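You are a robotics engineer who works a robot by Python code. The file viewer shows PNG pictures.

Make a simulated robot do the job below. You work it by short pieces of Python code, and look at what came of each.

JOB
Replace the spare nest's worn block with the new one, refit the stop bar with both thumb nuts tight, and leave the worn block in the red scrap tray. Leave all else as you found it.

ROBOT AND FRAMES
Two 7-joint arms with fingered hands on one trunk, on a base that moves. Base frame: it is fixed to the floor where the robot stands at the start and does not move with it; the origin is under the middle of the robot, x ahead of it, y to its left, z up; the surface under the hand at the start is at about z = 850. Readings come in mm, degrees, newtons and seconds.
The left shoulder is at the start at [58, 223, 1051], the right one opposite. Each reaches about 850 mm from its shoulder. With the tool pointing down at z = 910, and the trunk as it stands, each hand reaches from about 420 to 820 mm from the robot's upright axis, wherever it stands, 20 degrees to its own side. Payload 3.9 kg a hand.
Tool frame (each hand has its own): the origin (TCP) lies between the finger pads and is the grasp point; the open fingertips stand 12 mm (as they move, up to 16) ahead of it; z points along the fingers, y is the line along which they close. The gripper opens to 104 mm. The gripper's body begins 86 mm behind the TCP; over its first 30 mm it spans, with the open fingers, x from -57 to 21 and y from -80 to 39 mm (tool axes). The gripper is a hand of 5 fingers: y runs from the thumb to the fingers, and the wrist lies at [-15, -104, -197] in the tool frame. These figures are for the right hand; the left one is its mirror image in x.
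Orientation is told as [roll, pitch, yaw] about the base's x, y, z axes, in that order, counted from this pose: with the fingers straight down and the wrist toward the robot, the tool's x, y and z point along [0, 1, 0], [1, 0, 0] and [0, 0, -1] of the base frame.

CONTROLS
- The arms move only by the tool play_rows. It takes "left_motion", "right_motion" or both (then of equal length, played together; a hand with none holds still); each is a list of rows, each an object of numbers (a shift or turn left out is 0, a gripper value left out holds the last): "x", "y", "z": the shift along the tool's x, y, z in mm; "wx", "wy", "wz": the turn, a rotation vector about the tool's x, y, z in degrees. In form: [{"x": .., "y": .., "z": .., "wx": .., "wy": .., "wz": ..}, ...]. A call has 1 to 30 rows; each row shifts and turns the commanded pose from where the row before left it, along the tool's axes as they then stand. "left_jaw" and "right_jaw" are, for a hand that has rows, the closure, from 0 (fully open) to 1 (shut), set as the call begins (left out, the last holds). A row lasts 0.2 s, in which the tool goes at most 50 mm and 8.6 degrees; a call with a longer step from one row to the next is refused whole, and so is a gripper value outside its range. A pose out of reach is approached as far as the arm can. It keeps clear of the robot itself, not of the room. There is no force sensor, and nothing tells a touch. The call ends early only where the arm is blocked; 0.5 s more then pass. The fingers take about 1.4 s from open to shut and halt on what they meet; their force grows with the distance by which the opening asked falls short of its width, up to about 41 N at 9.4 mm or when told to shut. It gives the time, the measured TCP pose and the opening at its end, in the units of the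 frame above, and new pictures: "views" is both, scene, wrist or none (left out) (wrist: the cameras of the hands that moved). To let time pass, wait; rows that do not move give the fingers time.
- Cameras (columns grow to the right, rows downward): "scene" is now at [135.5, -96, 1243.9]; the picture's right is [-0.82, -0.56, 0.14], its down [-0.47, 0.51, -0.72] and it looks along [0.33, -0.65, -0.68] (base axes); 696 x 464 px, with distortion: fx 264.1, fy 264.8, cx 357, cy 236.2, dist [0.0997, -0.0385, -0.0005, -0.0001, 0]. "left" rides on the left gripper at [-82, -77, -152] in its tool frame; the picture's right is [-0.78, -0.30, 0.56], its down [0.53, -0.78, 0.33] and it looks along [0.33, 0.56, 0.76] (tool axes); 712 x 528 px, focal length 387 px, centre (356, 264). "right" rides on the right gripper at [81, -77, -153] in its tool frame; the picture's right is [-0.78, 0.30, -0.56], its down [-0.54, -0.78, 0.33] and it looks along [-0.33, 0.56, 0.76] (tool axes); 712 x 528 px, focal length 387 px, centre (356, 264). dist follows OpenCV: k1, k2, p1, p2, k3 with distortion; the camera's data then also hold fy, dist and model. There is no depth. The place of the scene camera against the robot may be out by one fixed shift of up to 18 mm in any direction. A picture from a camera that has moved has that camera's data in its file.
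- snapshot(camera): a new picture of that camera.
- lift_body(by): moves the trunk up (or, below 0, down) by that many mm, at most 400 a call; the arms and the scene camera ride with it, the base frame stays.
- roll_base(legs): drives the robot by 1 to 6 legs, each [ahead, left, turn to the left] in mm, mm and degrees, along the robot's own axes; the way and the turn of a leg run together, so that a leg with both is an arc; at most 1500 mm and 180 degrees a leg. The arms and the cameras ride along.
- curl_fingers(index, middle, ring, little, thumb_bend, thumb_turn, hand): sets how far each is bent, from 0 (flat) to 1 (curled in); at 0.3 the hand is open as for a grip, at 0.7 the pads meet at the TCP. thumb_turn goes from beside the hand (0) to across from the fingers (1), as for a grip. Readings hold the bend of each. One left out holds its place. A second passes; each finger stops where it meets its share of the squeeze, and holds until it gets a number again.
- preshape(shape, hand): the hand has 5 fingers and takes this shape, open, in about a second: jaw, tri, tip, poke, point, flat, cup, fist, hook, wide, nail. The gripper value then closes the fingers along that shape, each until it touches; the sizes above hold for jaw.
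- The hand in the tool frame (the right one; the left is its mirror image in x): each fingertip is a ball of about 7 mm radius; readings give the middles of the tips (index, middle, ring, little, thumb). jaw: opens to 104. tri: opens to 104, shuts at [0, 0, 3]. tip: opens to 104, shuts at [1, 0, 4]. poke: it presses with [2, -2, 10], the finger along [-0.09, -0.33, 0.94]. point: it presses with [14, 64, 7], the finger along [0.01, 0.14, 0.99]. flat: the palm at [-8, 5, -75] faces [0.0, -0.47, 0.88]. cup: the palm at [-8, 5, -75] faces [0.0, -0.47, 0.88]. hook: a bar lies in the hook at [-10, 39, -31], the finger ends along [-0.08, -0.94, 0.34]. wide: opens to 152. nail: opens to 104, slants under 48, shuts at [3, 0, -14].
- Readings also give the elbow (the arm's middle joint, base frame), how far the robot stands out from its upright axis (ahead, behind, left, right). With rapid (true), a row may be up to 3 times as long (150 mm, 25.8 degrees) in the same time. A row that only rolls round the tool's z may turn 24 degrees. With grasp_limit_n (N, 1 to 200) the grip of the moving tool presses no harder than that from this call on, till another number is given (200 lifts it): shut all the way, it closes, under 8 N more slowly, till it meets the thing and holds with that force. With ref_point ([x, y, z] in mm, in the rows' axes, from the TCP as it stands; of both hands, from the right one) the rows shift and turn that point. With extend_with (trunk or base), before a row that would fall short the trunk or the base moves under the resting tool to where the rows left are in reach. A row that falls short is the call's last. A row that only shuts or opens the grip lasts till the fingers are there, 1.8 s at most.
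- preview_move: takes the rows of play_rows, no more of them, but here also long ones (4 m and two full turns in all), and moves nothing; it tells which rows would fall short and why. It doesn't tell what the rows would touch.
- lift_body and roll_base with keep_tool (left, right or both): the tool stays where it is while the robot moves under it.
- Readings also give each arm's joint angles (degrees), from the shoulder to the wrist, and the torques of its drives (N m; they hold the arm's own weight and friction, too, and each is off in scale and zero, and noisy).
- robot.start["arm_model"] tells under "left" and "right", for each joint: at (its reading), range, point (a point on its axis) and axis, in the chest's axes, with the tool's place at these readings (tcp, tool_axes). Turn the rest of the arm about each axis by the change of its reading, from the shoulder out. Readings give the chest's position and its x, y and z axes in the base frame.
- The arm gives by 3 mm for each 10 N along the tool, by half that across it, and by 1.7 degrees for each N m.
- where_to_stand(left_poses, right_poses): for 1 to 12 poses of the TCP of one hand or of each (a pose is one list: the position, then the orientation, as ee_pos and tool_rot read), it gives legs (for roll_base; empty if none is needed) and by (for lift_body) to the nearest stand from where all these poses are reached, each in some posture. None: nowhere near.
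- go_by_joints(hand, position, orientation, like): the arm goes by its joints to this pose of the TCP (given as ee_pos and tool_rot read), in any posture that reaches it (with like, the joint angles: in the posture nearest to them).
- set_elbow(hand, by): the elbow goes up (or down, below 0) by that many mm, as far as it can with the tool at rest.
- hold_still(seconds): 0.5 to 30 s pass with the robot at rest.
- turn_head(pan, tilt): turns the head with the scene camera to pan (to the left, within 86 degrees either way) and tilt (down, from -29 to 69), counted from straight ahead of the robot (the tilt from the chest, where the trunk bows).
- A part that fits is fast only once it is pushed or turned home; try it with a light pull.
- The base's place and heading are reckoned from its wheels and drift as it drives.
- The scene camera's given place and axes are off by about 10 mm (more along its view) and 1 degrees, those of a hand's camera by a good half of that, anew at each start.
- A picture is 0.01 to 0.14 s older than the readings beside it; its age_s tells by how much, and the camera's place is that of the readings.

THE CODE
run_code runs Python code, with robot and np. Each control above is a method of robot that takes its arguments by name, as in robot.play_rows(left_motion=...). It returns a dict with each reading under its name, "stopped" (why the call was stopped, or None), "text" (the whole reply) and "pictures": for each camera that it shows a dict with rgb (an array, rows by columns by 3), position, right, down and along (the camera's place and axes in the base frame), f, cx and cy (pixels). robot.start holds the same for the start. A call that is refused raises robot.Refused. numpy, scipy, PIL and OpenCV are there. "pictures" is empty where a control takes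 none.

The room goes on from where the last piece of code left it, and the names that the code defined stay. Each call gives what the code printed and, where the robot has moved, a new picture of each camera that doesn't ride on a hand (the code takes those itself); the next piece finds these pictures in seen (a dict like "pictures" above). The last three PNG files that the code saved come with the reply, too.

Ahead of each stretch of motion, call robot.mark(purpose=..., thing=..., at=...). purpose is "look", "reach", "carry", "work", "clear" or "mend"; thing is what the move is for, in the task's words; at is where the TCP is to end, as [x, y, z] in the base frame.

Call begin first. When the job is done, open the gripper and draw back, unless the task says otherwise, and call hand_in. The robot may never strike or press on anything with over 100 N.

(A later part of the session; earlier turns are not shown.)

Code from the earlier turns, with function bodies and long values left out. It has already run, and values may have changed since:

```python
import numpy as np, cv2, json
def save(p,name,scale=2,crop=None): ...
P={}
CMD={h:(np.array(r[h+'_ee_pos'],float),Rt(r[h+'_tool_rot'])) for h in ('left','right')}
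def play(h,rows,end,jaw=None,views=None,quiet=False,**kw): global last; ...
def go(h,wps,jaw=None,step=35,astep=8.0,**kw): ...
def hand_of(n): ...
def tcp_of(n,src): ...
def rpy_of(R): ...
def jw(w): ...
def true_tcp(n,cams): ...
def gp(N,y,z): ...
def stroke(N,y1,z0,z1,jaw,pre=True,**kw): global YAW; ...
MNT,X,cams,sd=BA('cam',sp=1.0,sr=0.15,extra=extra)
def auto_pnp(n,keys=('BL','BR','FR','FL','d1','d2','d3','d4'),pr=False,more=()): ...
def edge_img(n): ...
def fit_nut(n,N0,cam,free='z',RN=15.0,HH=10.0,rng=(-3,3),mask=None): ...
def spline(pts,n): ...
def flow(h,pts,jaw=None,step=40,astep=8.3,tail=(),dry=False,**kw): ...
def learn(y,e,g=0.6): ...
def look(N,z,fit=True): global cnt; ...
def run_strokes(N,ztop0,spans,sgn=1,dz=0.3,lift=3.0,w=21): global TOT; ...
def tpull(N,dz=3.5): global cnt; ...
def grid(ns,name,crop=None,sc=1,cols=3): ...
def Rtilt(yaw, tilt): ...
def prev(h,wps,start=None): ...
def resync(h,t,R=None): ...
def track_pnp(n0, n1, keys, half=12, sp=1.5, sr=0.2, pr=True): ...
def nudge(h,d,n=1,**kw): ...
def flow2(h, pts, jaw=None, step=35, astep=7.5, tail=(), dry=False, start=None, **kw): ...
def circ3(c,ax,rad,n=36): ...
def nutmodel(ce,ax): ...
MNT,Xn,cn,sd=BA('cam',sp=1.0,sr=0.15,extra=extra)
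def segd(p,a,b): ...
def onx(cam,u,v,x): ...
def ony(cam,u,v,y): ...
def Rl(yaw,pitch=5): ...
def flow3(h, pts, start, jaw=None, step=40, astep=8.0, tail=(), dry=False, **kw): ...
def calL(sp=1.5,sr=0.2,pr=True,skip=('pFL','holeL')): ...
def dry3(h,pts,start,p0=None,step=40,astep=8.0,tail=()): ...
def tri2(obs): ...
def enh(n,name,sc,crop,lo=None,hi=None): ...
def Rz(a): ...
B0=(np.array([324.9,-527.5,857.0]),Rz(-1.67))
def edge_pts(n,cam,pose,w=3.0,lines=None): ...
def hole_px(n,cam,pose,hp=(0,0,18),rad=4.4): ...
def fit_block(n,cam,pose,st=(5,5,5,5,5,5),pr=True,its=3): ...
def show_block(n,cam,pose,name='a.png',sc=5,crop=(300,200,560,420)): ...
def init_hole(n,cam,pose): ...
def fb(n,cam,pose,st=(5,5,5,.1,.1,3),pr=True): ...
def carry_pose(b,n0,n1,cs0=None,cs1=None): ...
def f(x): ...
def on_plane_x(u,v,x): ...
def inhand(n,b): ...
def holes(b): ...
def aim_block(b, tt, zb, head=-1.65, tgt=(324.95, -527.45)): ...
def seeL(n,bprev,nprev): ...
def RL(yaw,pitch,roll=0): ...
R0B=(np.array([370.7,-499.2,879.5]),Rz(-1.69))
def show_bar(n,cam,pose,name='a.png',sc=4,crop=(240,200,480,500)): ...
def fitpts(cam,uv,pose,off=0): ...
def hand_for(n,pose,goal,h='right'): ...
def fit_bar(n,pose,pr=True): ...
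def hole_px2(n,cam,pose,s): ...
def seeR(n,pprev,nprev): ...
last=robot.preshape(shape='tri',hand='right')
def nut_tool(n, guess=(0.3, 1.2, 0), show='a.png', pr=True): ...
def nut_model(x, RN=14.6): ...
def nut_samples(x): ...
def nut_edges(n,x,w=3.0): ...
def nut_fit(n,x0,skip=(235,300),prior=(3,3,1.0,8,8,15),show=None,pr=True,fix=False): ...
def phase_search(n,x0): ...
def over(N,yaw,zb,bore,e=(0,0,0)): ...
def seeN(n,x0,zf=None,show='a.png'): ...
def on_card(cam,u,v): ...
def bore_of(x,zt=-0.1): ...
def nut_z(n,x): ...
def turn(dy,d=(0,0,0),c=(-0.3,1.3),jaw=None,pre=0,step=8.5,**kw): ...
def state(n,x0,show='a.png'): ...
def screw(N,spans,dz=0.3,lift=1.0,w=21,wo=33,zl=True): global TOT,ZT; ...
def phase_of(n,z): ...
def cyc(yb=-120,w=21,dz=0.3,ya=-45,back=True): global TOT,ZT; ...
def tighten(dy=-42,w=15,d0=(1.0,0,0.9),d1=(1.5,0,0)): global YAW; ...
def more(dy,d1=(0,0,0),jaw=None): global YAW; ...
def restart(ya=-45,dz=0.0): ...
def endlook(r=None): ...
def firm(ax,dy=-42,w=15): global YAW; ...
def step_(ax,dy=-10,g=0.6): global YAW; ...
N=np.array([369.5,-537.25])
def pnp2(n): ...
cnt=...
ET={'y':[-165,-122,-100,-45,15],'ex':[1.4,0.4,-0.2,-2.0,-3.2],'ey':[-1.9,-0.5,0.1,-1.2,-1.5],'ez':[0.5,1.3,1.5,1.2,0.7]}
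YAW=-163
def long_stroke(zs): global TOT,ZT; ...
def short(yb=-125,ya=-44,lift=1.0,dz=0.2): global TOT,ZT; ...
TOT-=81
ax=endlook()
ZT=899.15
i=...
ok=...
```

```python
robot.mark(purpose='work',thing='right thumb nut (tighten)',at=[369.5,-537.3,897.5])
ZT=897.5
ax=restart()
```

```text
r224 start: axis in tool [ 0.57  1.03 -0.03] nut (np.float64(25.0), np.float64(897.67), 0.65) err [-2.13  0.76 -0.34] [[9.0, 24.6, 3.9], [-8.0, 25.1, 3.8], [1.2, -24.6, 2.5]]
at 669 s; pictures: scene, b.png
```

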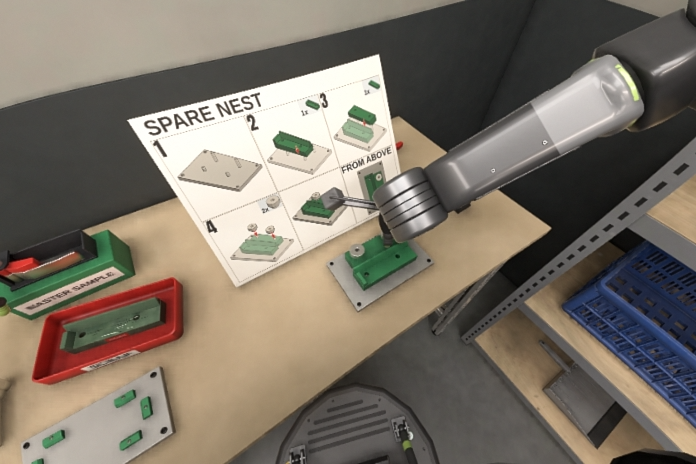

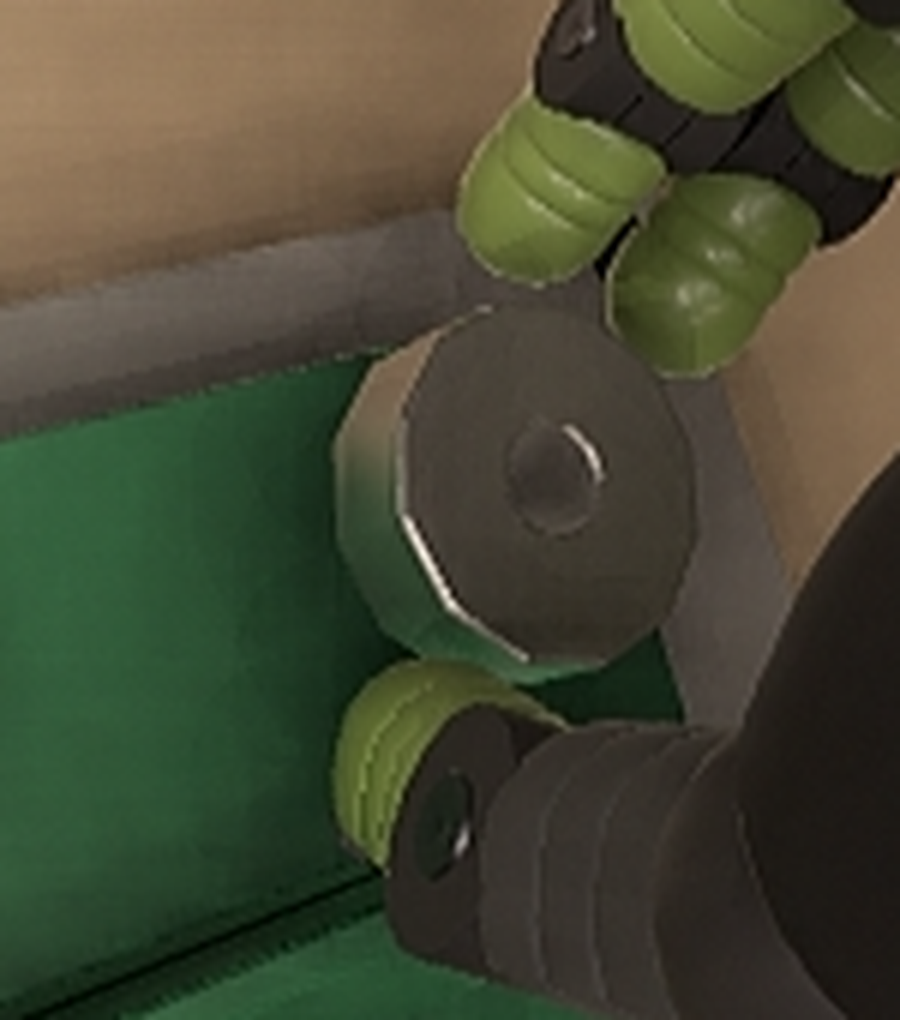

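```python
ax=firm(ax,dy=-21)
ax=step_(ax,-12)
ax=step_(ax,-12)
```

```text
Traceback (most recent call last):
  File "code39", line 16, in auto_pnp
    t,R=pnp(n,pts,sp=1.0,sr=0.12,pr=pr)
        ~~~^^^^^^^^^^^^^^^^^^^^^^^^^^^^
  File "code33", line 16, in pnp
    so=least_squares(f,np.zeros(6));t,R=g(so.x);cams[n]=(t+R@m[0],R@m[1])
  File "code33", line 15, in f
    t,R=g(x);return np.r_[((pj(t+R@m[0],R@m[1],Xs)-uv)/0.4).ravel(),x[:3]/sp,x[3:]/sr]
                            ~~^^^^^^^^^^^^^^^^^^^^
  File "code18", line 24, in pj
    x=(np.atleast_2d(X)-c)@R
       ~~~~~~~~~~~~~~~~^~
ValueError: operands could not be broadcast together with shapes (1,0) (3,)
at 671 s; pictures: scene
```

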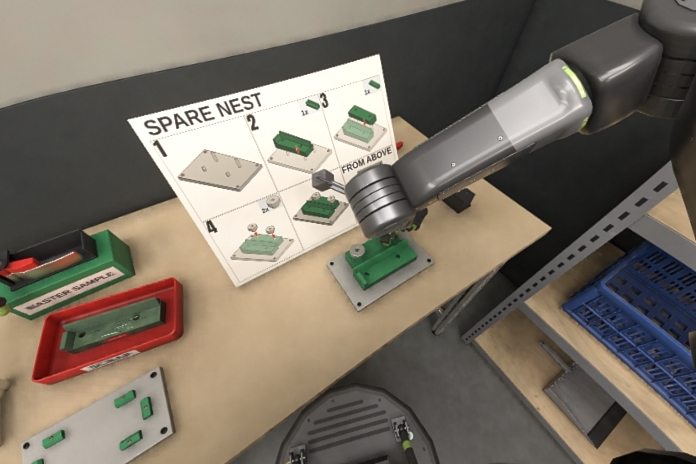

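```python
print(YAW,cnt,last['right_width'],last['right_fingertips'],last['right_ee_pos'],last['right_tool_rot'],last['right_joint torques'])
from PIL import Image
Image.fromarray(P[f'r{cnt}']['rgb']).resize((1424,1056)).save('b.png')
save(P[f'r{cnt}'],'a.png',6,(270,260,420,430))
```

```text
-66 225 19.0 [[9.1, 17.5, 3.7], [-8.8, 15.5, 3.9], [-24.2, -5.4, -64.9], [-36.8, -5.1, -70.5], [-5.4, -17.8, 2.1]] [367.5, -536.5, 895.6] [0.1, 0.1, -65.2] [15.32, -0.55, 5.69, -0.42, -0.35, 1.03, 0.16]
at 671 s; pictures: b.png, a.png
```

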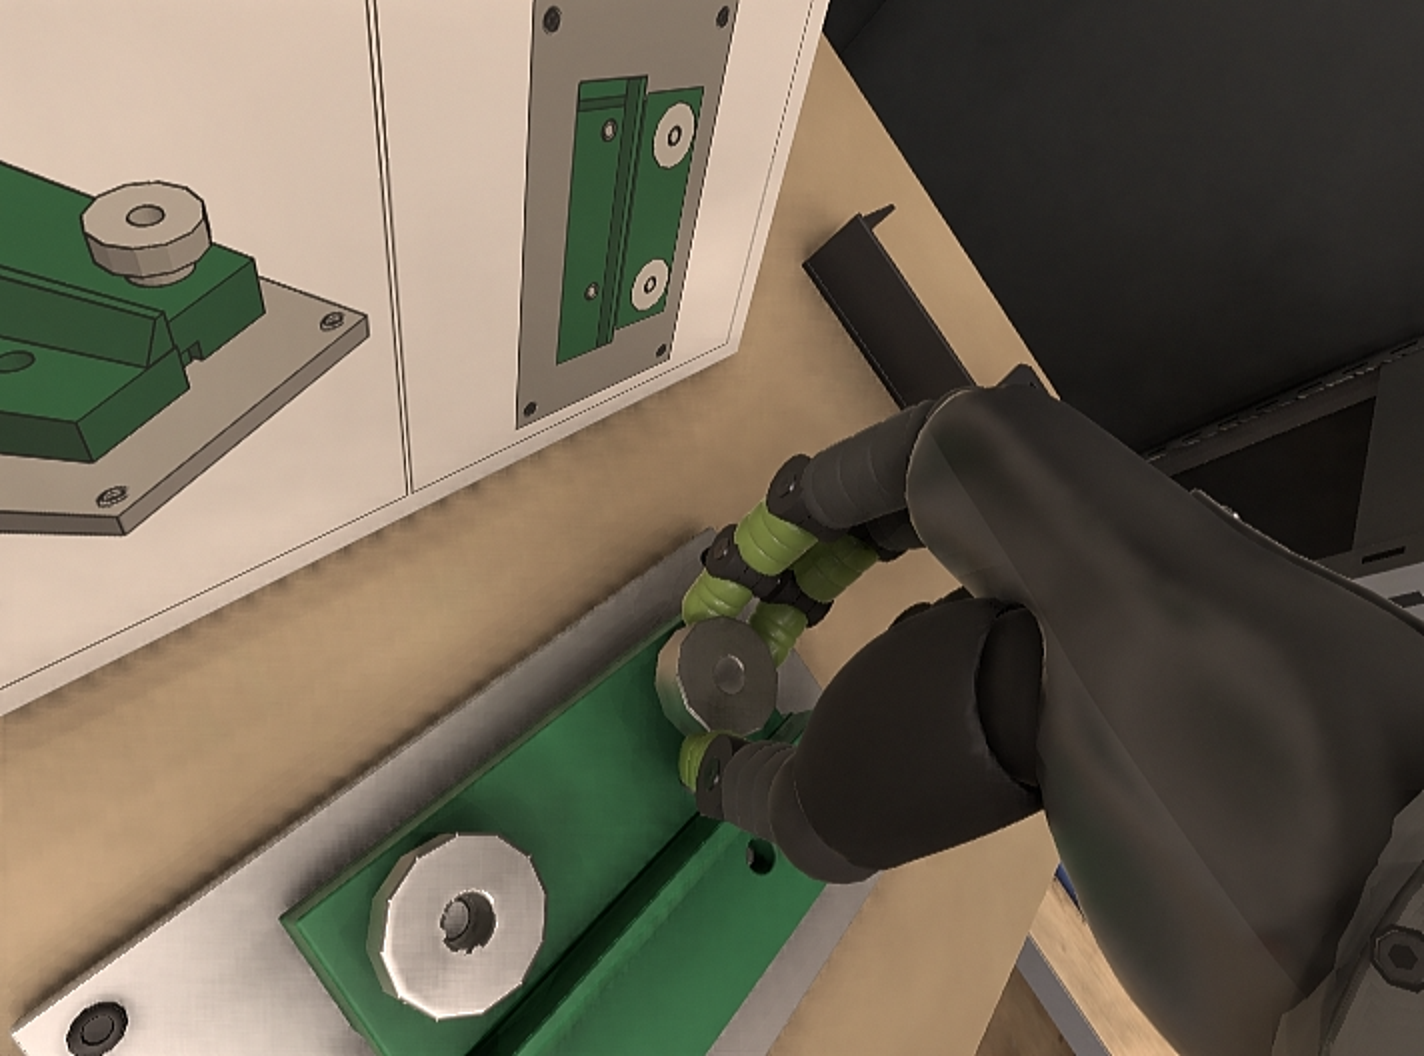

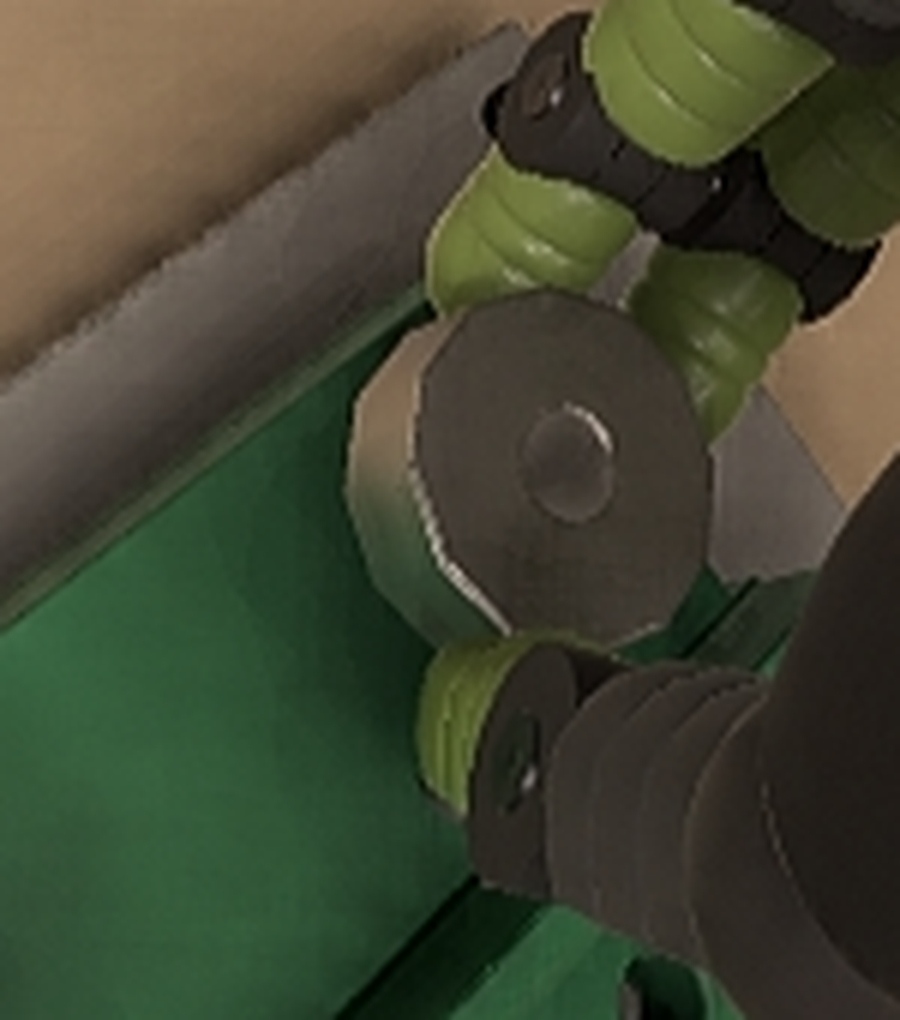

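```python
_auto=auto_pnp
def auto_pnp(n,**kw):
    try: return _auto(n,**kw)
    except ValueError:
        t,R=tcp_of(n,'cam');m=MNT[hand_of(n)];cams[n]=(t+R@m[0],R@m[1]);return t,R,[]
n='r225';t,R,u=auto_pnp(n);print(t,rpy_of(R),R.T@(np.r_[N,ZT]-t),phase_of(n,ZT))
for n in ['r223','r224']:
    t,R=true_tcp(n,cams);print(n,t,rpy_of(R),tcp_of(n,'cam')[0],phase_of(n,ZT))
```

```text
[ 366.75 -534.85  895.35] [ -0.03   0.15 -65.36] [ 1.5   3.33 -2.16] (np.float64(23.5), np.float64(896.83), 0.61)
r223 [ 367.9  -534.87  897.14] [  -0.31   -0.05 -124.47] [ 368.46 -533.86  896.5 ] (np.float64(24.4), np.float64(897.36), 0.7)
r224 [ 368.37 -536.93  897.47] [ -0.33   0.05 -44.69] [ 368.   -536.05  896.65] (np.float64(25.0), np.float64(897.67), 0.65)
at 671 s; pictures: none, as the robot has not moved
```

```python
ax=np.array([1.3,2.3,-1.5])
ax=step_(ax,-12)
ax=step_(ax,-12)
```

```text
r226 end: axis in tool [ 1.4   2.02 -1.46] w 19.1 tips [[9.1, 17.5, 3.7], [-7.5, 15.1, 2.9], [-4.3, -18.0, 2.0]] finger lag [-1. -7. 16.] nut (np.float64(16.0), np.float64(897.83), 0.6) yaw -77.1 -78 None [16.43, -0.96, 6.74, -0.67, -0.74, 0.88, 0.22]
r227 end: axis in tool [ 1.37  2.36 -1.38] w 18.9 tips [[9.1, 17.5, 3.7], [-9.1, 15.9, 4.1], [-4.3, -18.0, 2.0]] finger lag [  0. -11.  16.] nut (np.float64(5.5), np.float64(897.62), 0.47) yaw -88.9 -90 None [17.04, -0.86, 7.12, -1.55, -0.92, 0.83, 0.48]
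at 673 s; pictures: scene, a.png
```

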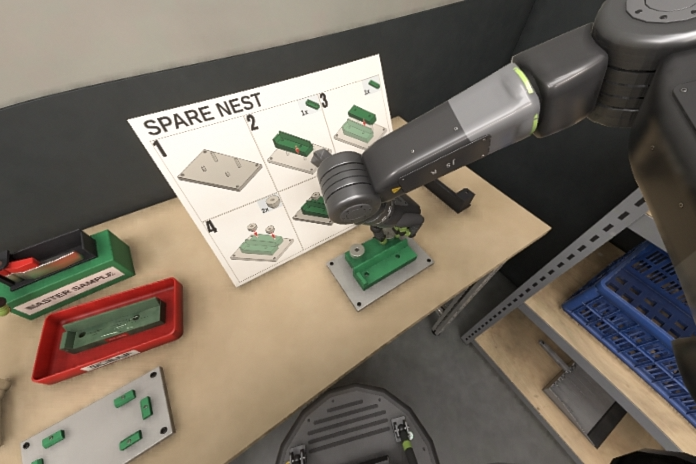

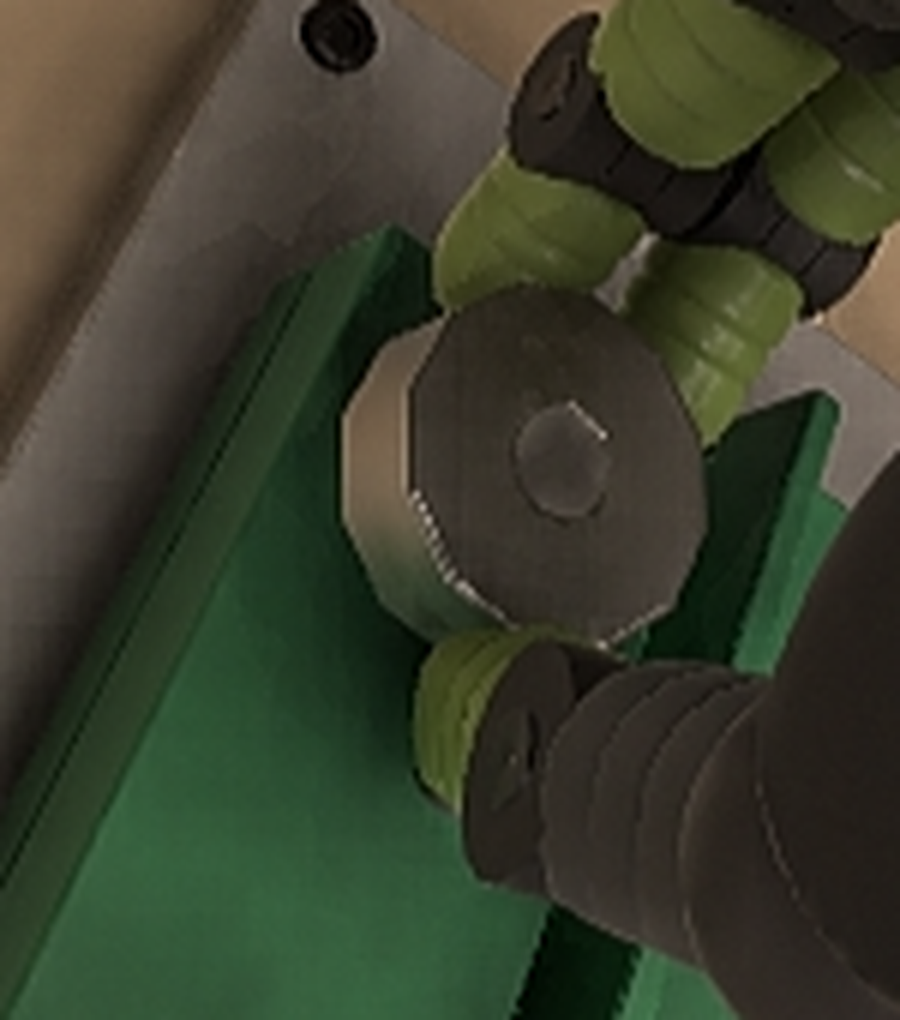

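```python
ax=step_(ax,-12)
ax=step_(ax,-12)
```

```text
r228 end: axis in tool [ 5.38  2.07 -1.66] w 17.9 tips [[8.2, 17.9, 3.8], [-8.6, 11.7, 2.5], [-3.4, -16.8, 2.6]] finger lag [-17. -28.  25.] nut (np.float64(9.0), np.float64(897.27), 0.68) yaw -101.0 -102 None [18.73, -0.84, 7.65, -3.54, -2.38, 0.3, 0.51]
r229 end: axis in tool [ 3.77  1.93 -1.81] w 17.8 tips [[8.4, 16.8, 3.1], [-9.7, 12.9, 3.6], [-6.6, -15.0, 2.4]] finger lag [-10. -24.  31.] nut (np.float64(7.9), np.float64(897.32), 0.55) yaw -113.0 -114 None [20.87, -0.14, 7.74, -5.52, -3.7, 0.01, 0.78]
at 675 s; pictures: scene, a.png
```

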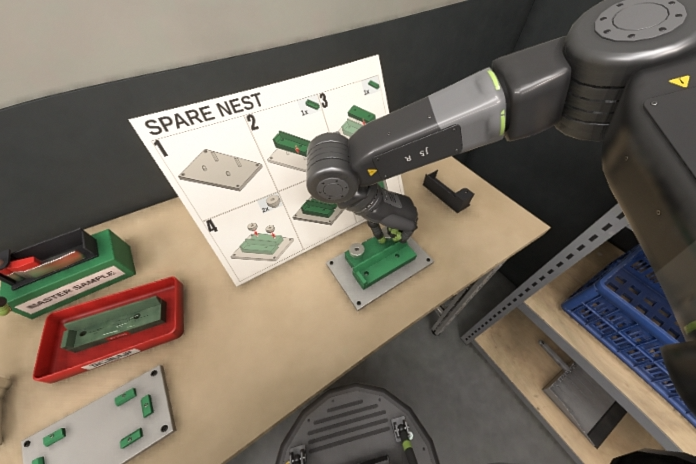

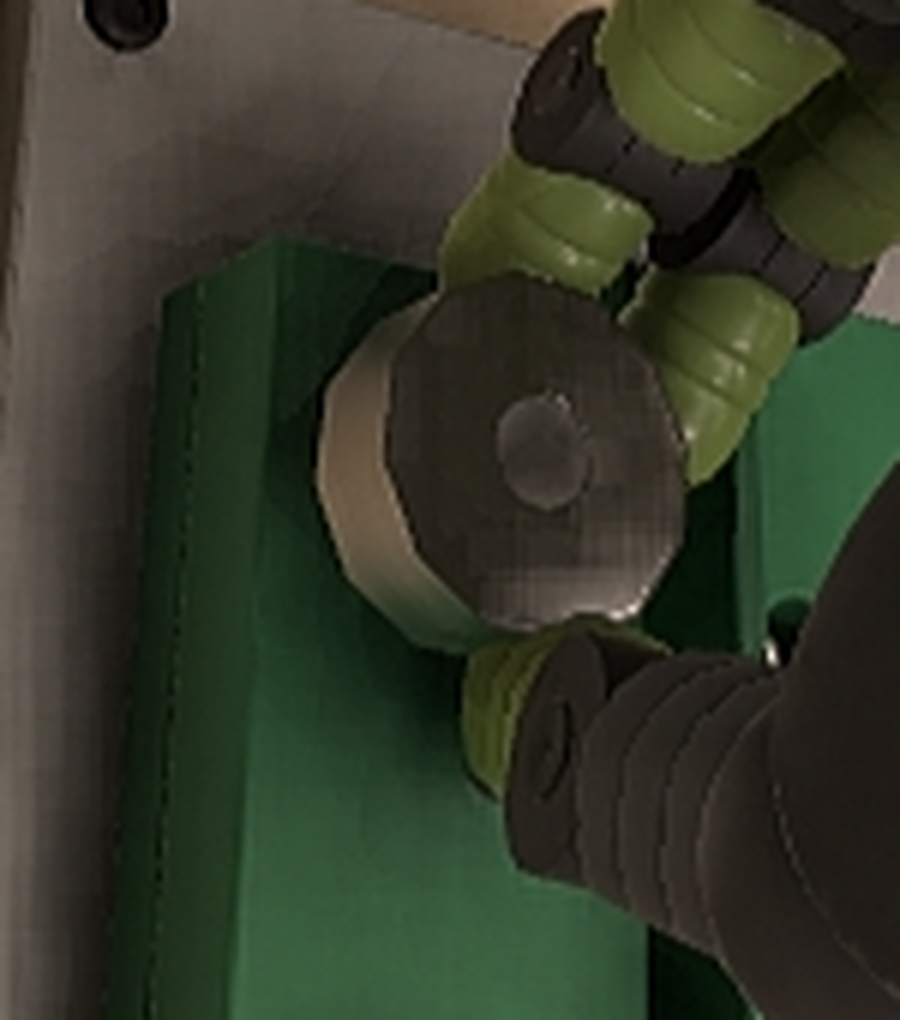

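```python
ax=restart()
```

```text
r230 start: axis in tool [ 0.68  1.6  -0.33] nut (np.float64(7.5), np.float64(897.58), 0.61) err [-2.61  1.07 -0.64] [[8.6, 23.9, 3.6], [-7.7, 24.6, 3.1], [0.6, -24.5, 2.2]]
at 677 s; pictures: scene, b.png
```

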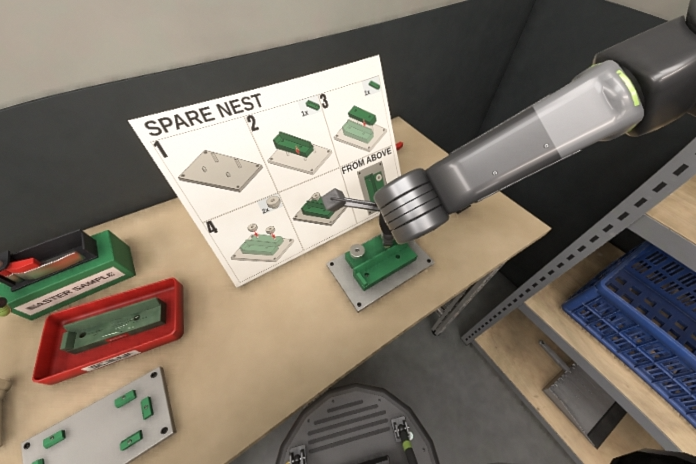

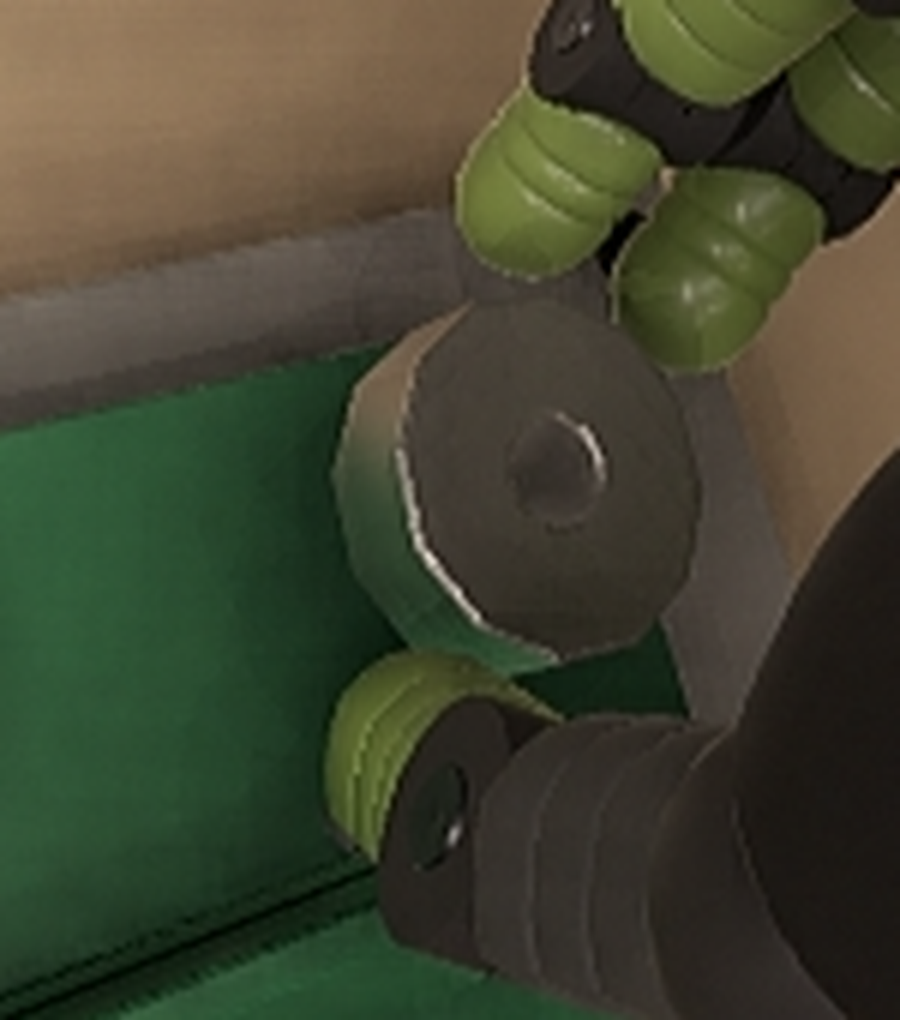

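```python
ax=firm(ax,dy=-30,w=13)
ax=step_(ax,-12)
```

```text
r231 end: axis in tool [ 1.26  2.21 -2.4 ] w 21.2 tips [[8.1, 18.1, 3.7], [-8.2, 16.3, 1.0], [-5.5, -15.7, 1.1]] finger lag [-4. -7. 21.] nut (np.float64(7.9), np.float64(897.57), 0.56) yaw -74.2 -75 None [15.76, 0.01, 5.46, -1.44, -0.71, 1.51, 0.16]
r232 end: axis in tool [ 1.76  2.69 -1.26] w 20.9 tips [[9.9, 16.2, 1.3], [-8.2, 16.3, 1.0], [-7.5, -14.8, 0.8]] finger lag [ 4. -9. 28.] nut (np.float64(6.2), np.float64(897.66), 0.49) yaw -86.0 -87 None [16.92, -0.54, 6.65, -1.87, -1.13, 0.93, 0.36]
at 681 s; pictures: scene, a.png
```

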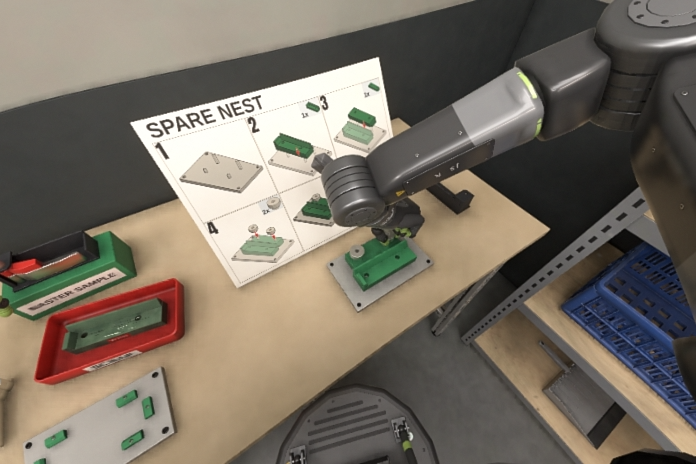

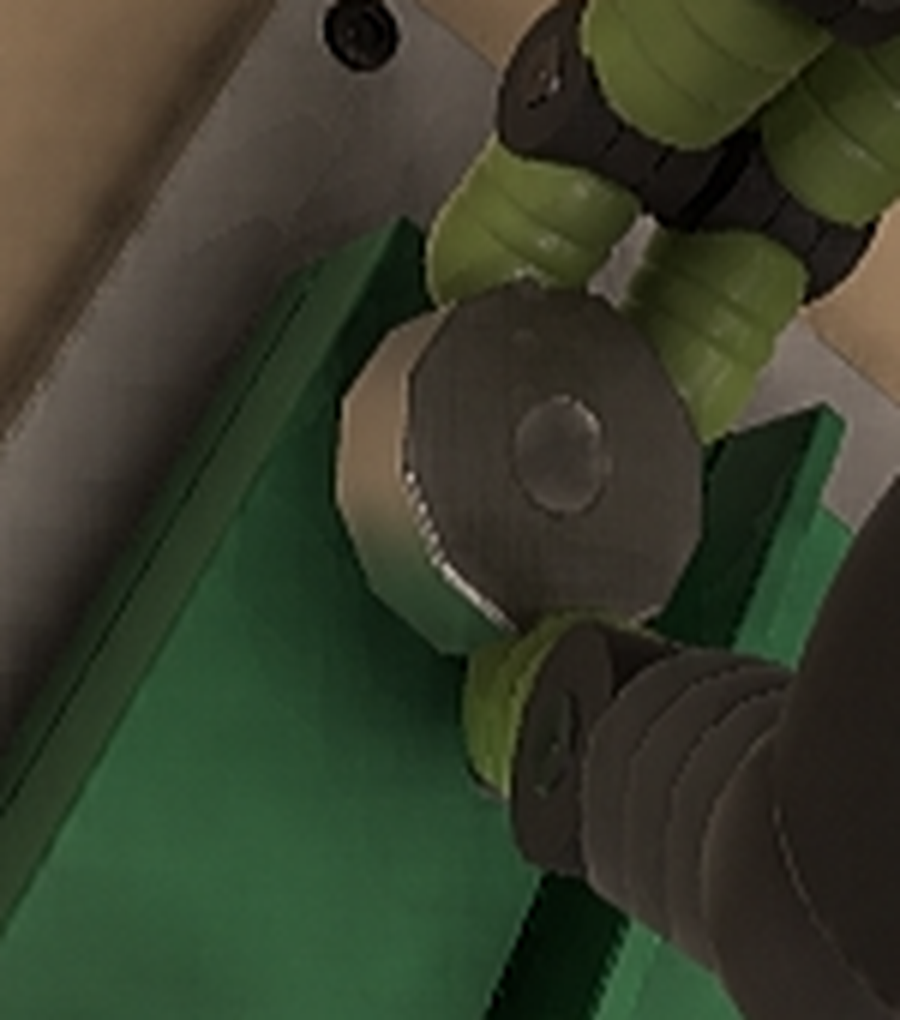

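```python
ax=step_(ax,-12)
```

```text
r233 end: axis in tool [ 3.9   2.3  -1.47] w 20.4 tips [[11.0, 16.3, 2.9], [-8.9, 13.3, 1.0], [-6.9, -13.2, 0.3]] finger lag [ -0. -22.  35.] nut (np.float64(3.9), np.float64(897.82), 0.58) yaw -97.8 -99 None [18.44, -0.43, 7.42, -3.16, -2.04, 0.52, 0.65]
at 682 s; pictures: scene, a.png
```

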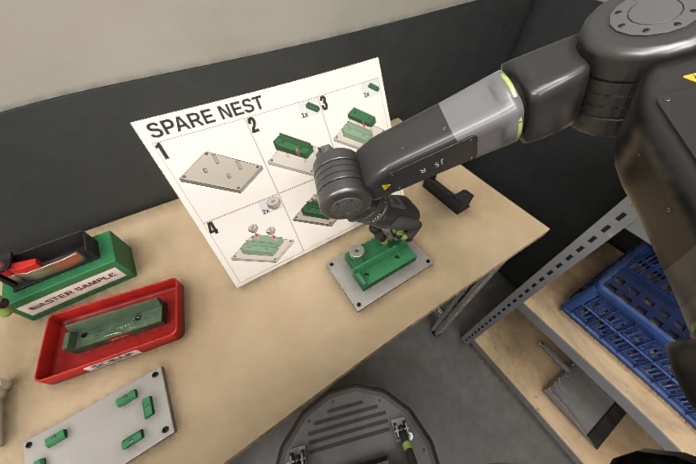

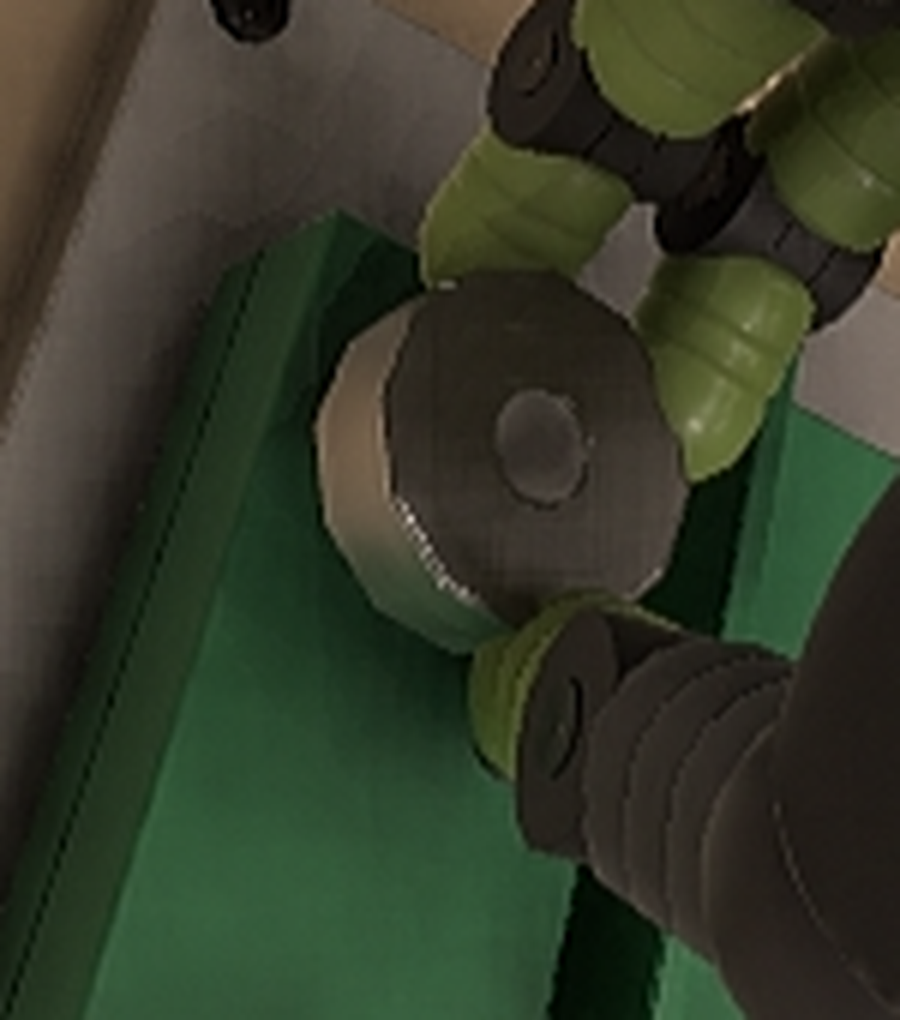

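```python
robot.mark(purpose='clear',thing='right thumb nut',at=[369.5,-537.3,897.5])
play('right',[{}],CMD['right'],jaw=jw(38),quiet=True)
n,t,R,c,ph,sc,used=look(N,ZT,False)
print(n,t,rpy_of(R),used,R.T@(np.r_[N,ZT]-t),phase_of(n,ZT),P[n]['tips'][[0,1,4]].tolist())
save(P[n],'a.png',6,(270,260,420,430))
Image.fromarray(P[n]['rgb']).resize((1424,1056)).save('b.png')
```

```text
r234 [ 370.42 -536.17  897.3 ] [ -0.15  -0.06 -98.48] ['BR', 'd2', 'd3'] [-0.75  1.2  -0.2 ] (np.float64(5.6), np.float64(897.85), 0.45) [[9.0, 25.7, 4.0], [-8.5, 27.2, 3.6], [-0.5, -27.8, 2.9]]
at 683 s; pictures: scene, a.png, b.png
```

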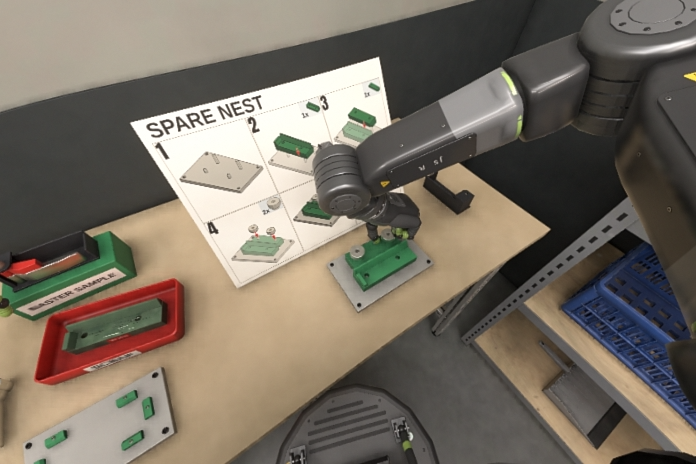

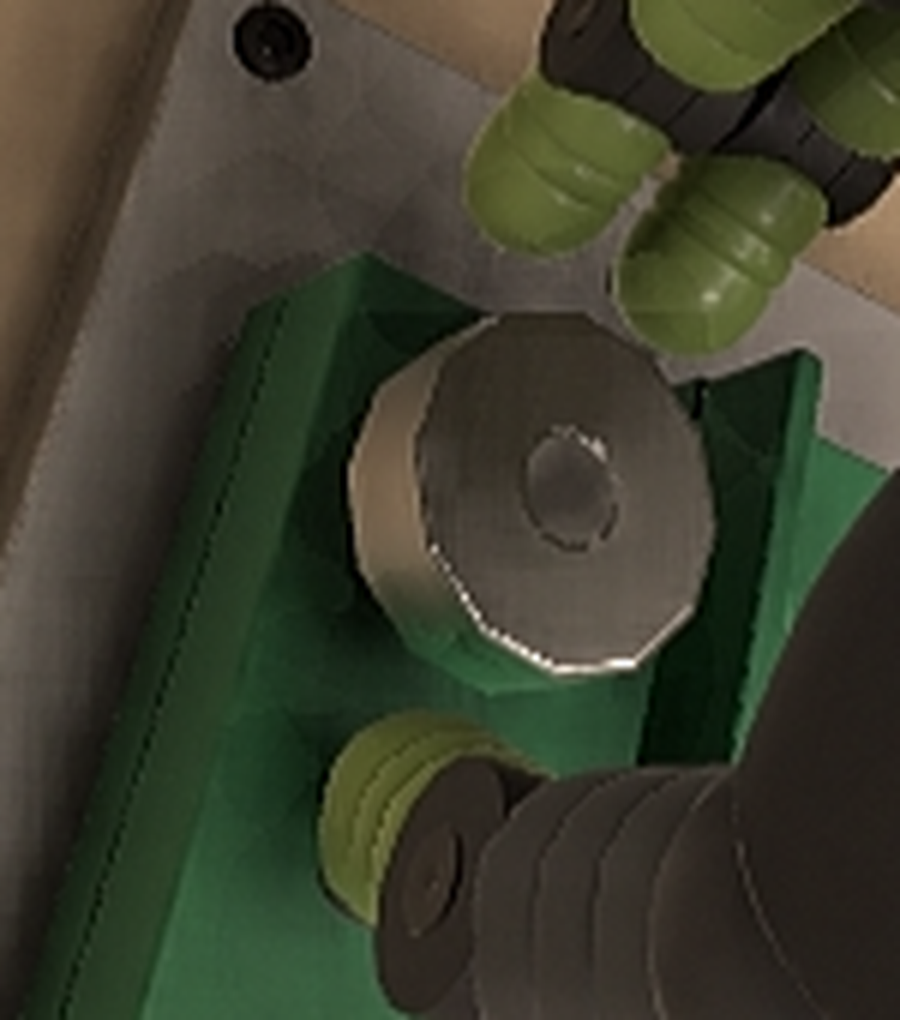

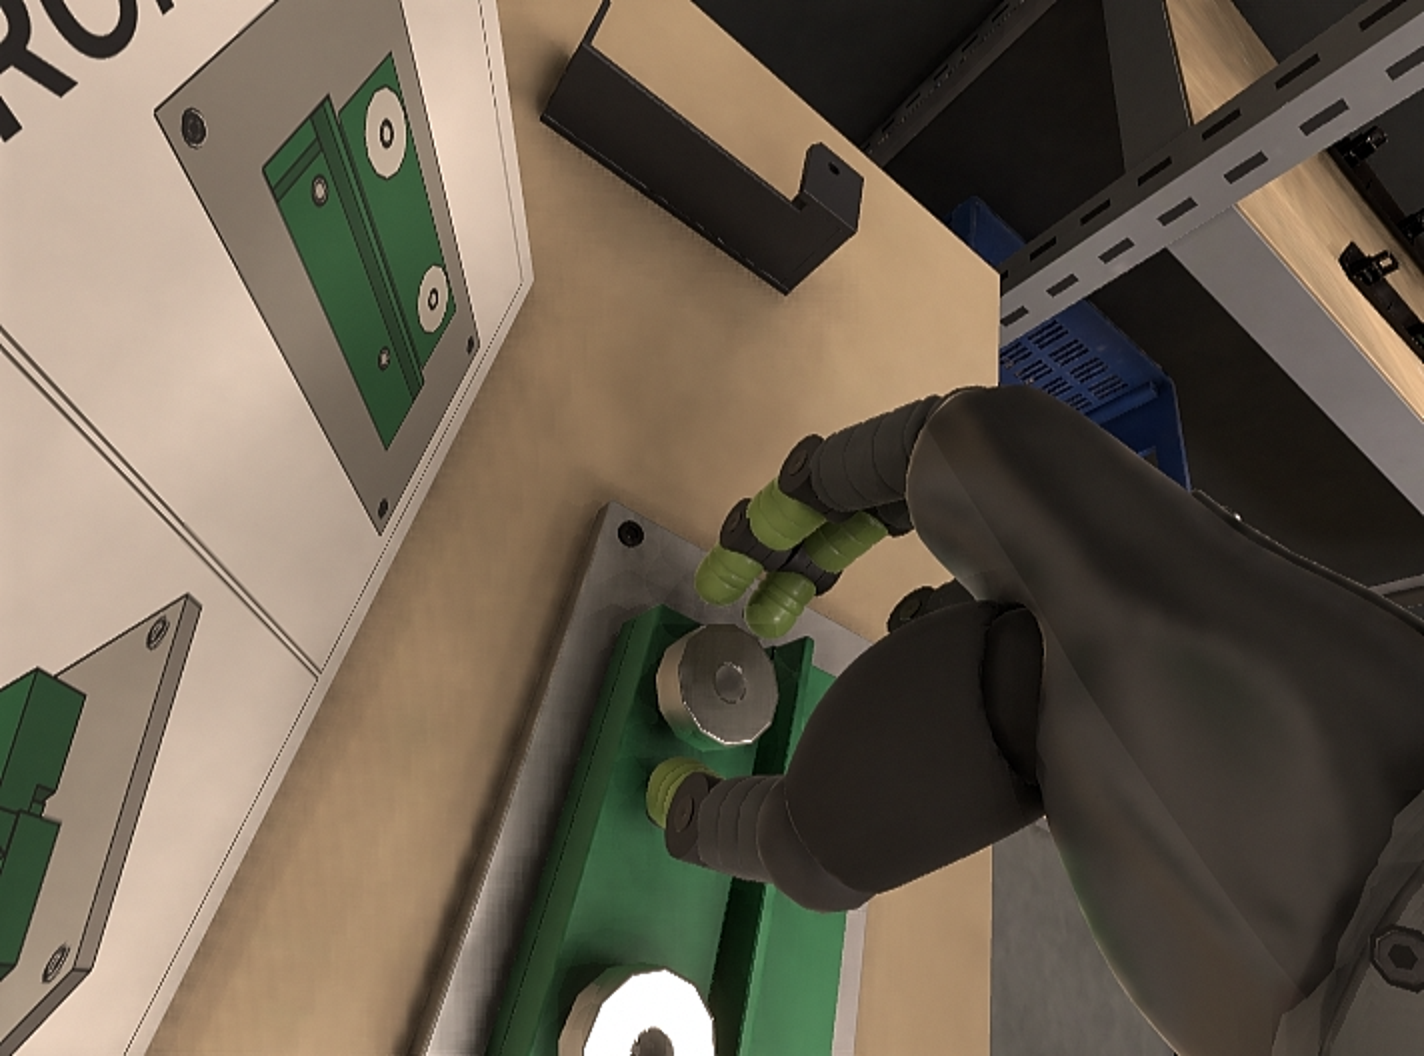

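```python
p=CMD['right'][0]
robot.mark(purpose='clear',thing='spare nest',at=[float(p[0]),float(p[1]),955.0])
r=flow('right',[[p[0],p[1],955,YAW]],step=22,quiet=True)
n,t,R,c,ph,sc,used=look(N,ZT,False)
print(n,t,rpy_of(R),used,last['stopped'])
Image.fromarray(P[n]['rgb']).resize((1424,1056),Image.LANCZOS).save('b.png')
```

```text
r235 [ 370.16 -535.9   954.04] [ -0.13  -0.07 -98.48] ['BR', 'FR', 'd1', 'd2', 'd3'] None
at 685 s; pictures: scene, b.png
```

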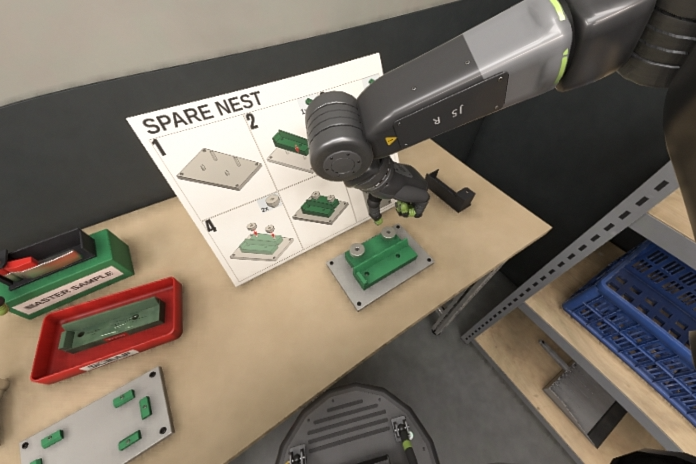

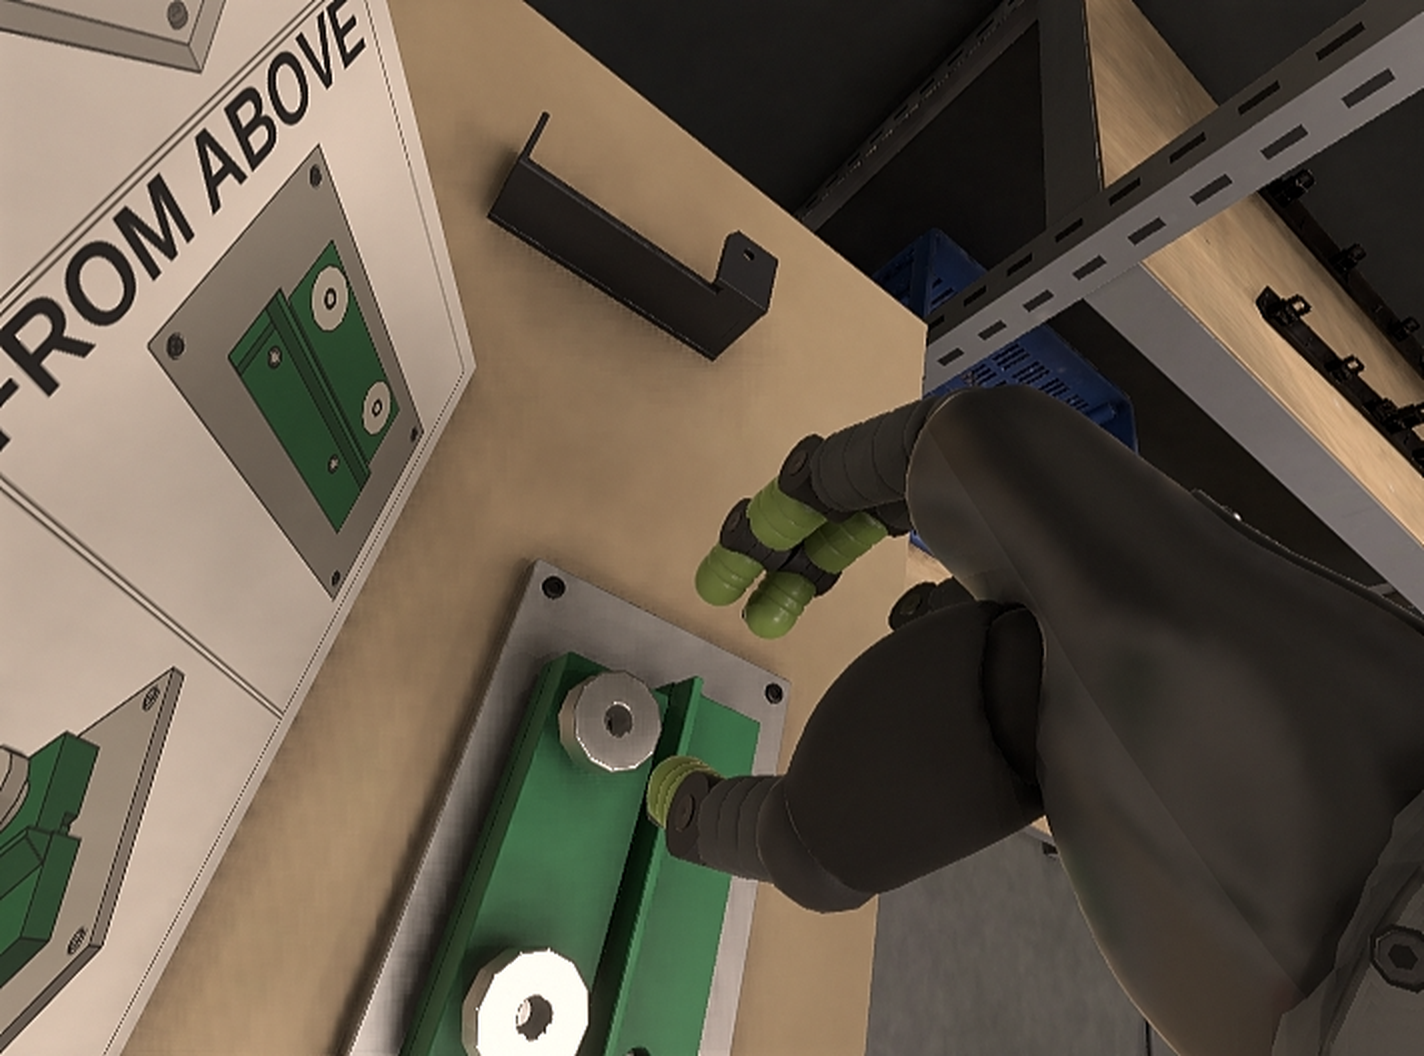

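```python
n='r235'
print(fit_nut(n,[371.75,-461.4,897.6],cams[n],rng=(-2,2)))
print(fit_nut(n,[369.5,-537.25,897.6],cams[n],rng=(-2,2)))
show_bar(n,cams[n],R0B,'a.png',5,(180,290,400,528))
show_block(n,cams[n],B0,'b.png',5,(180,290,400,528))
```

```text
(array([ 371.72, -460.83,  897.85]), np.float64(4.2212865334385805), np.float64(757.8728928004282))
(array([ 368.27, -537.35,  895.26]), np.float64(5.437547759909487), np.float64(772.3752041706412))
at 685 s; pictures: a.png, b.png
```

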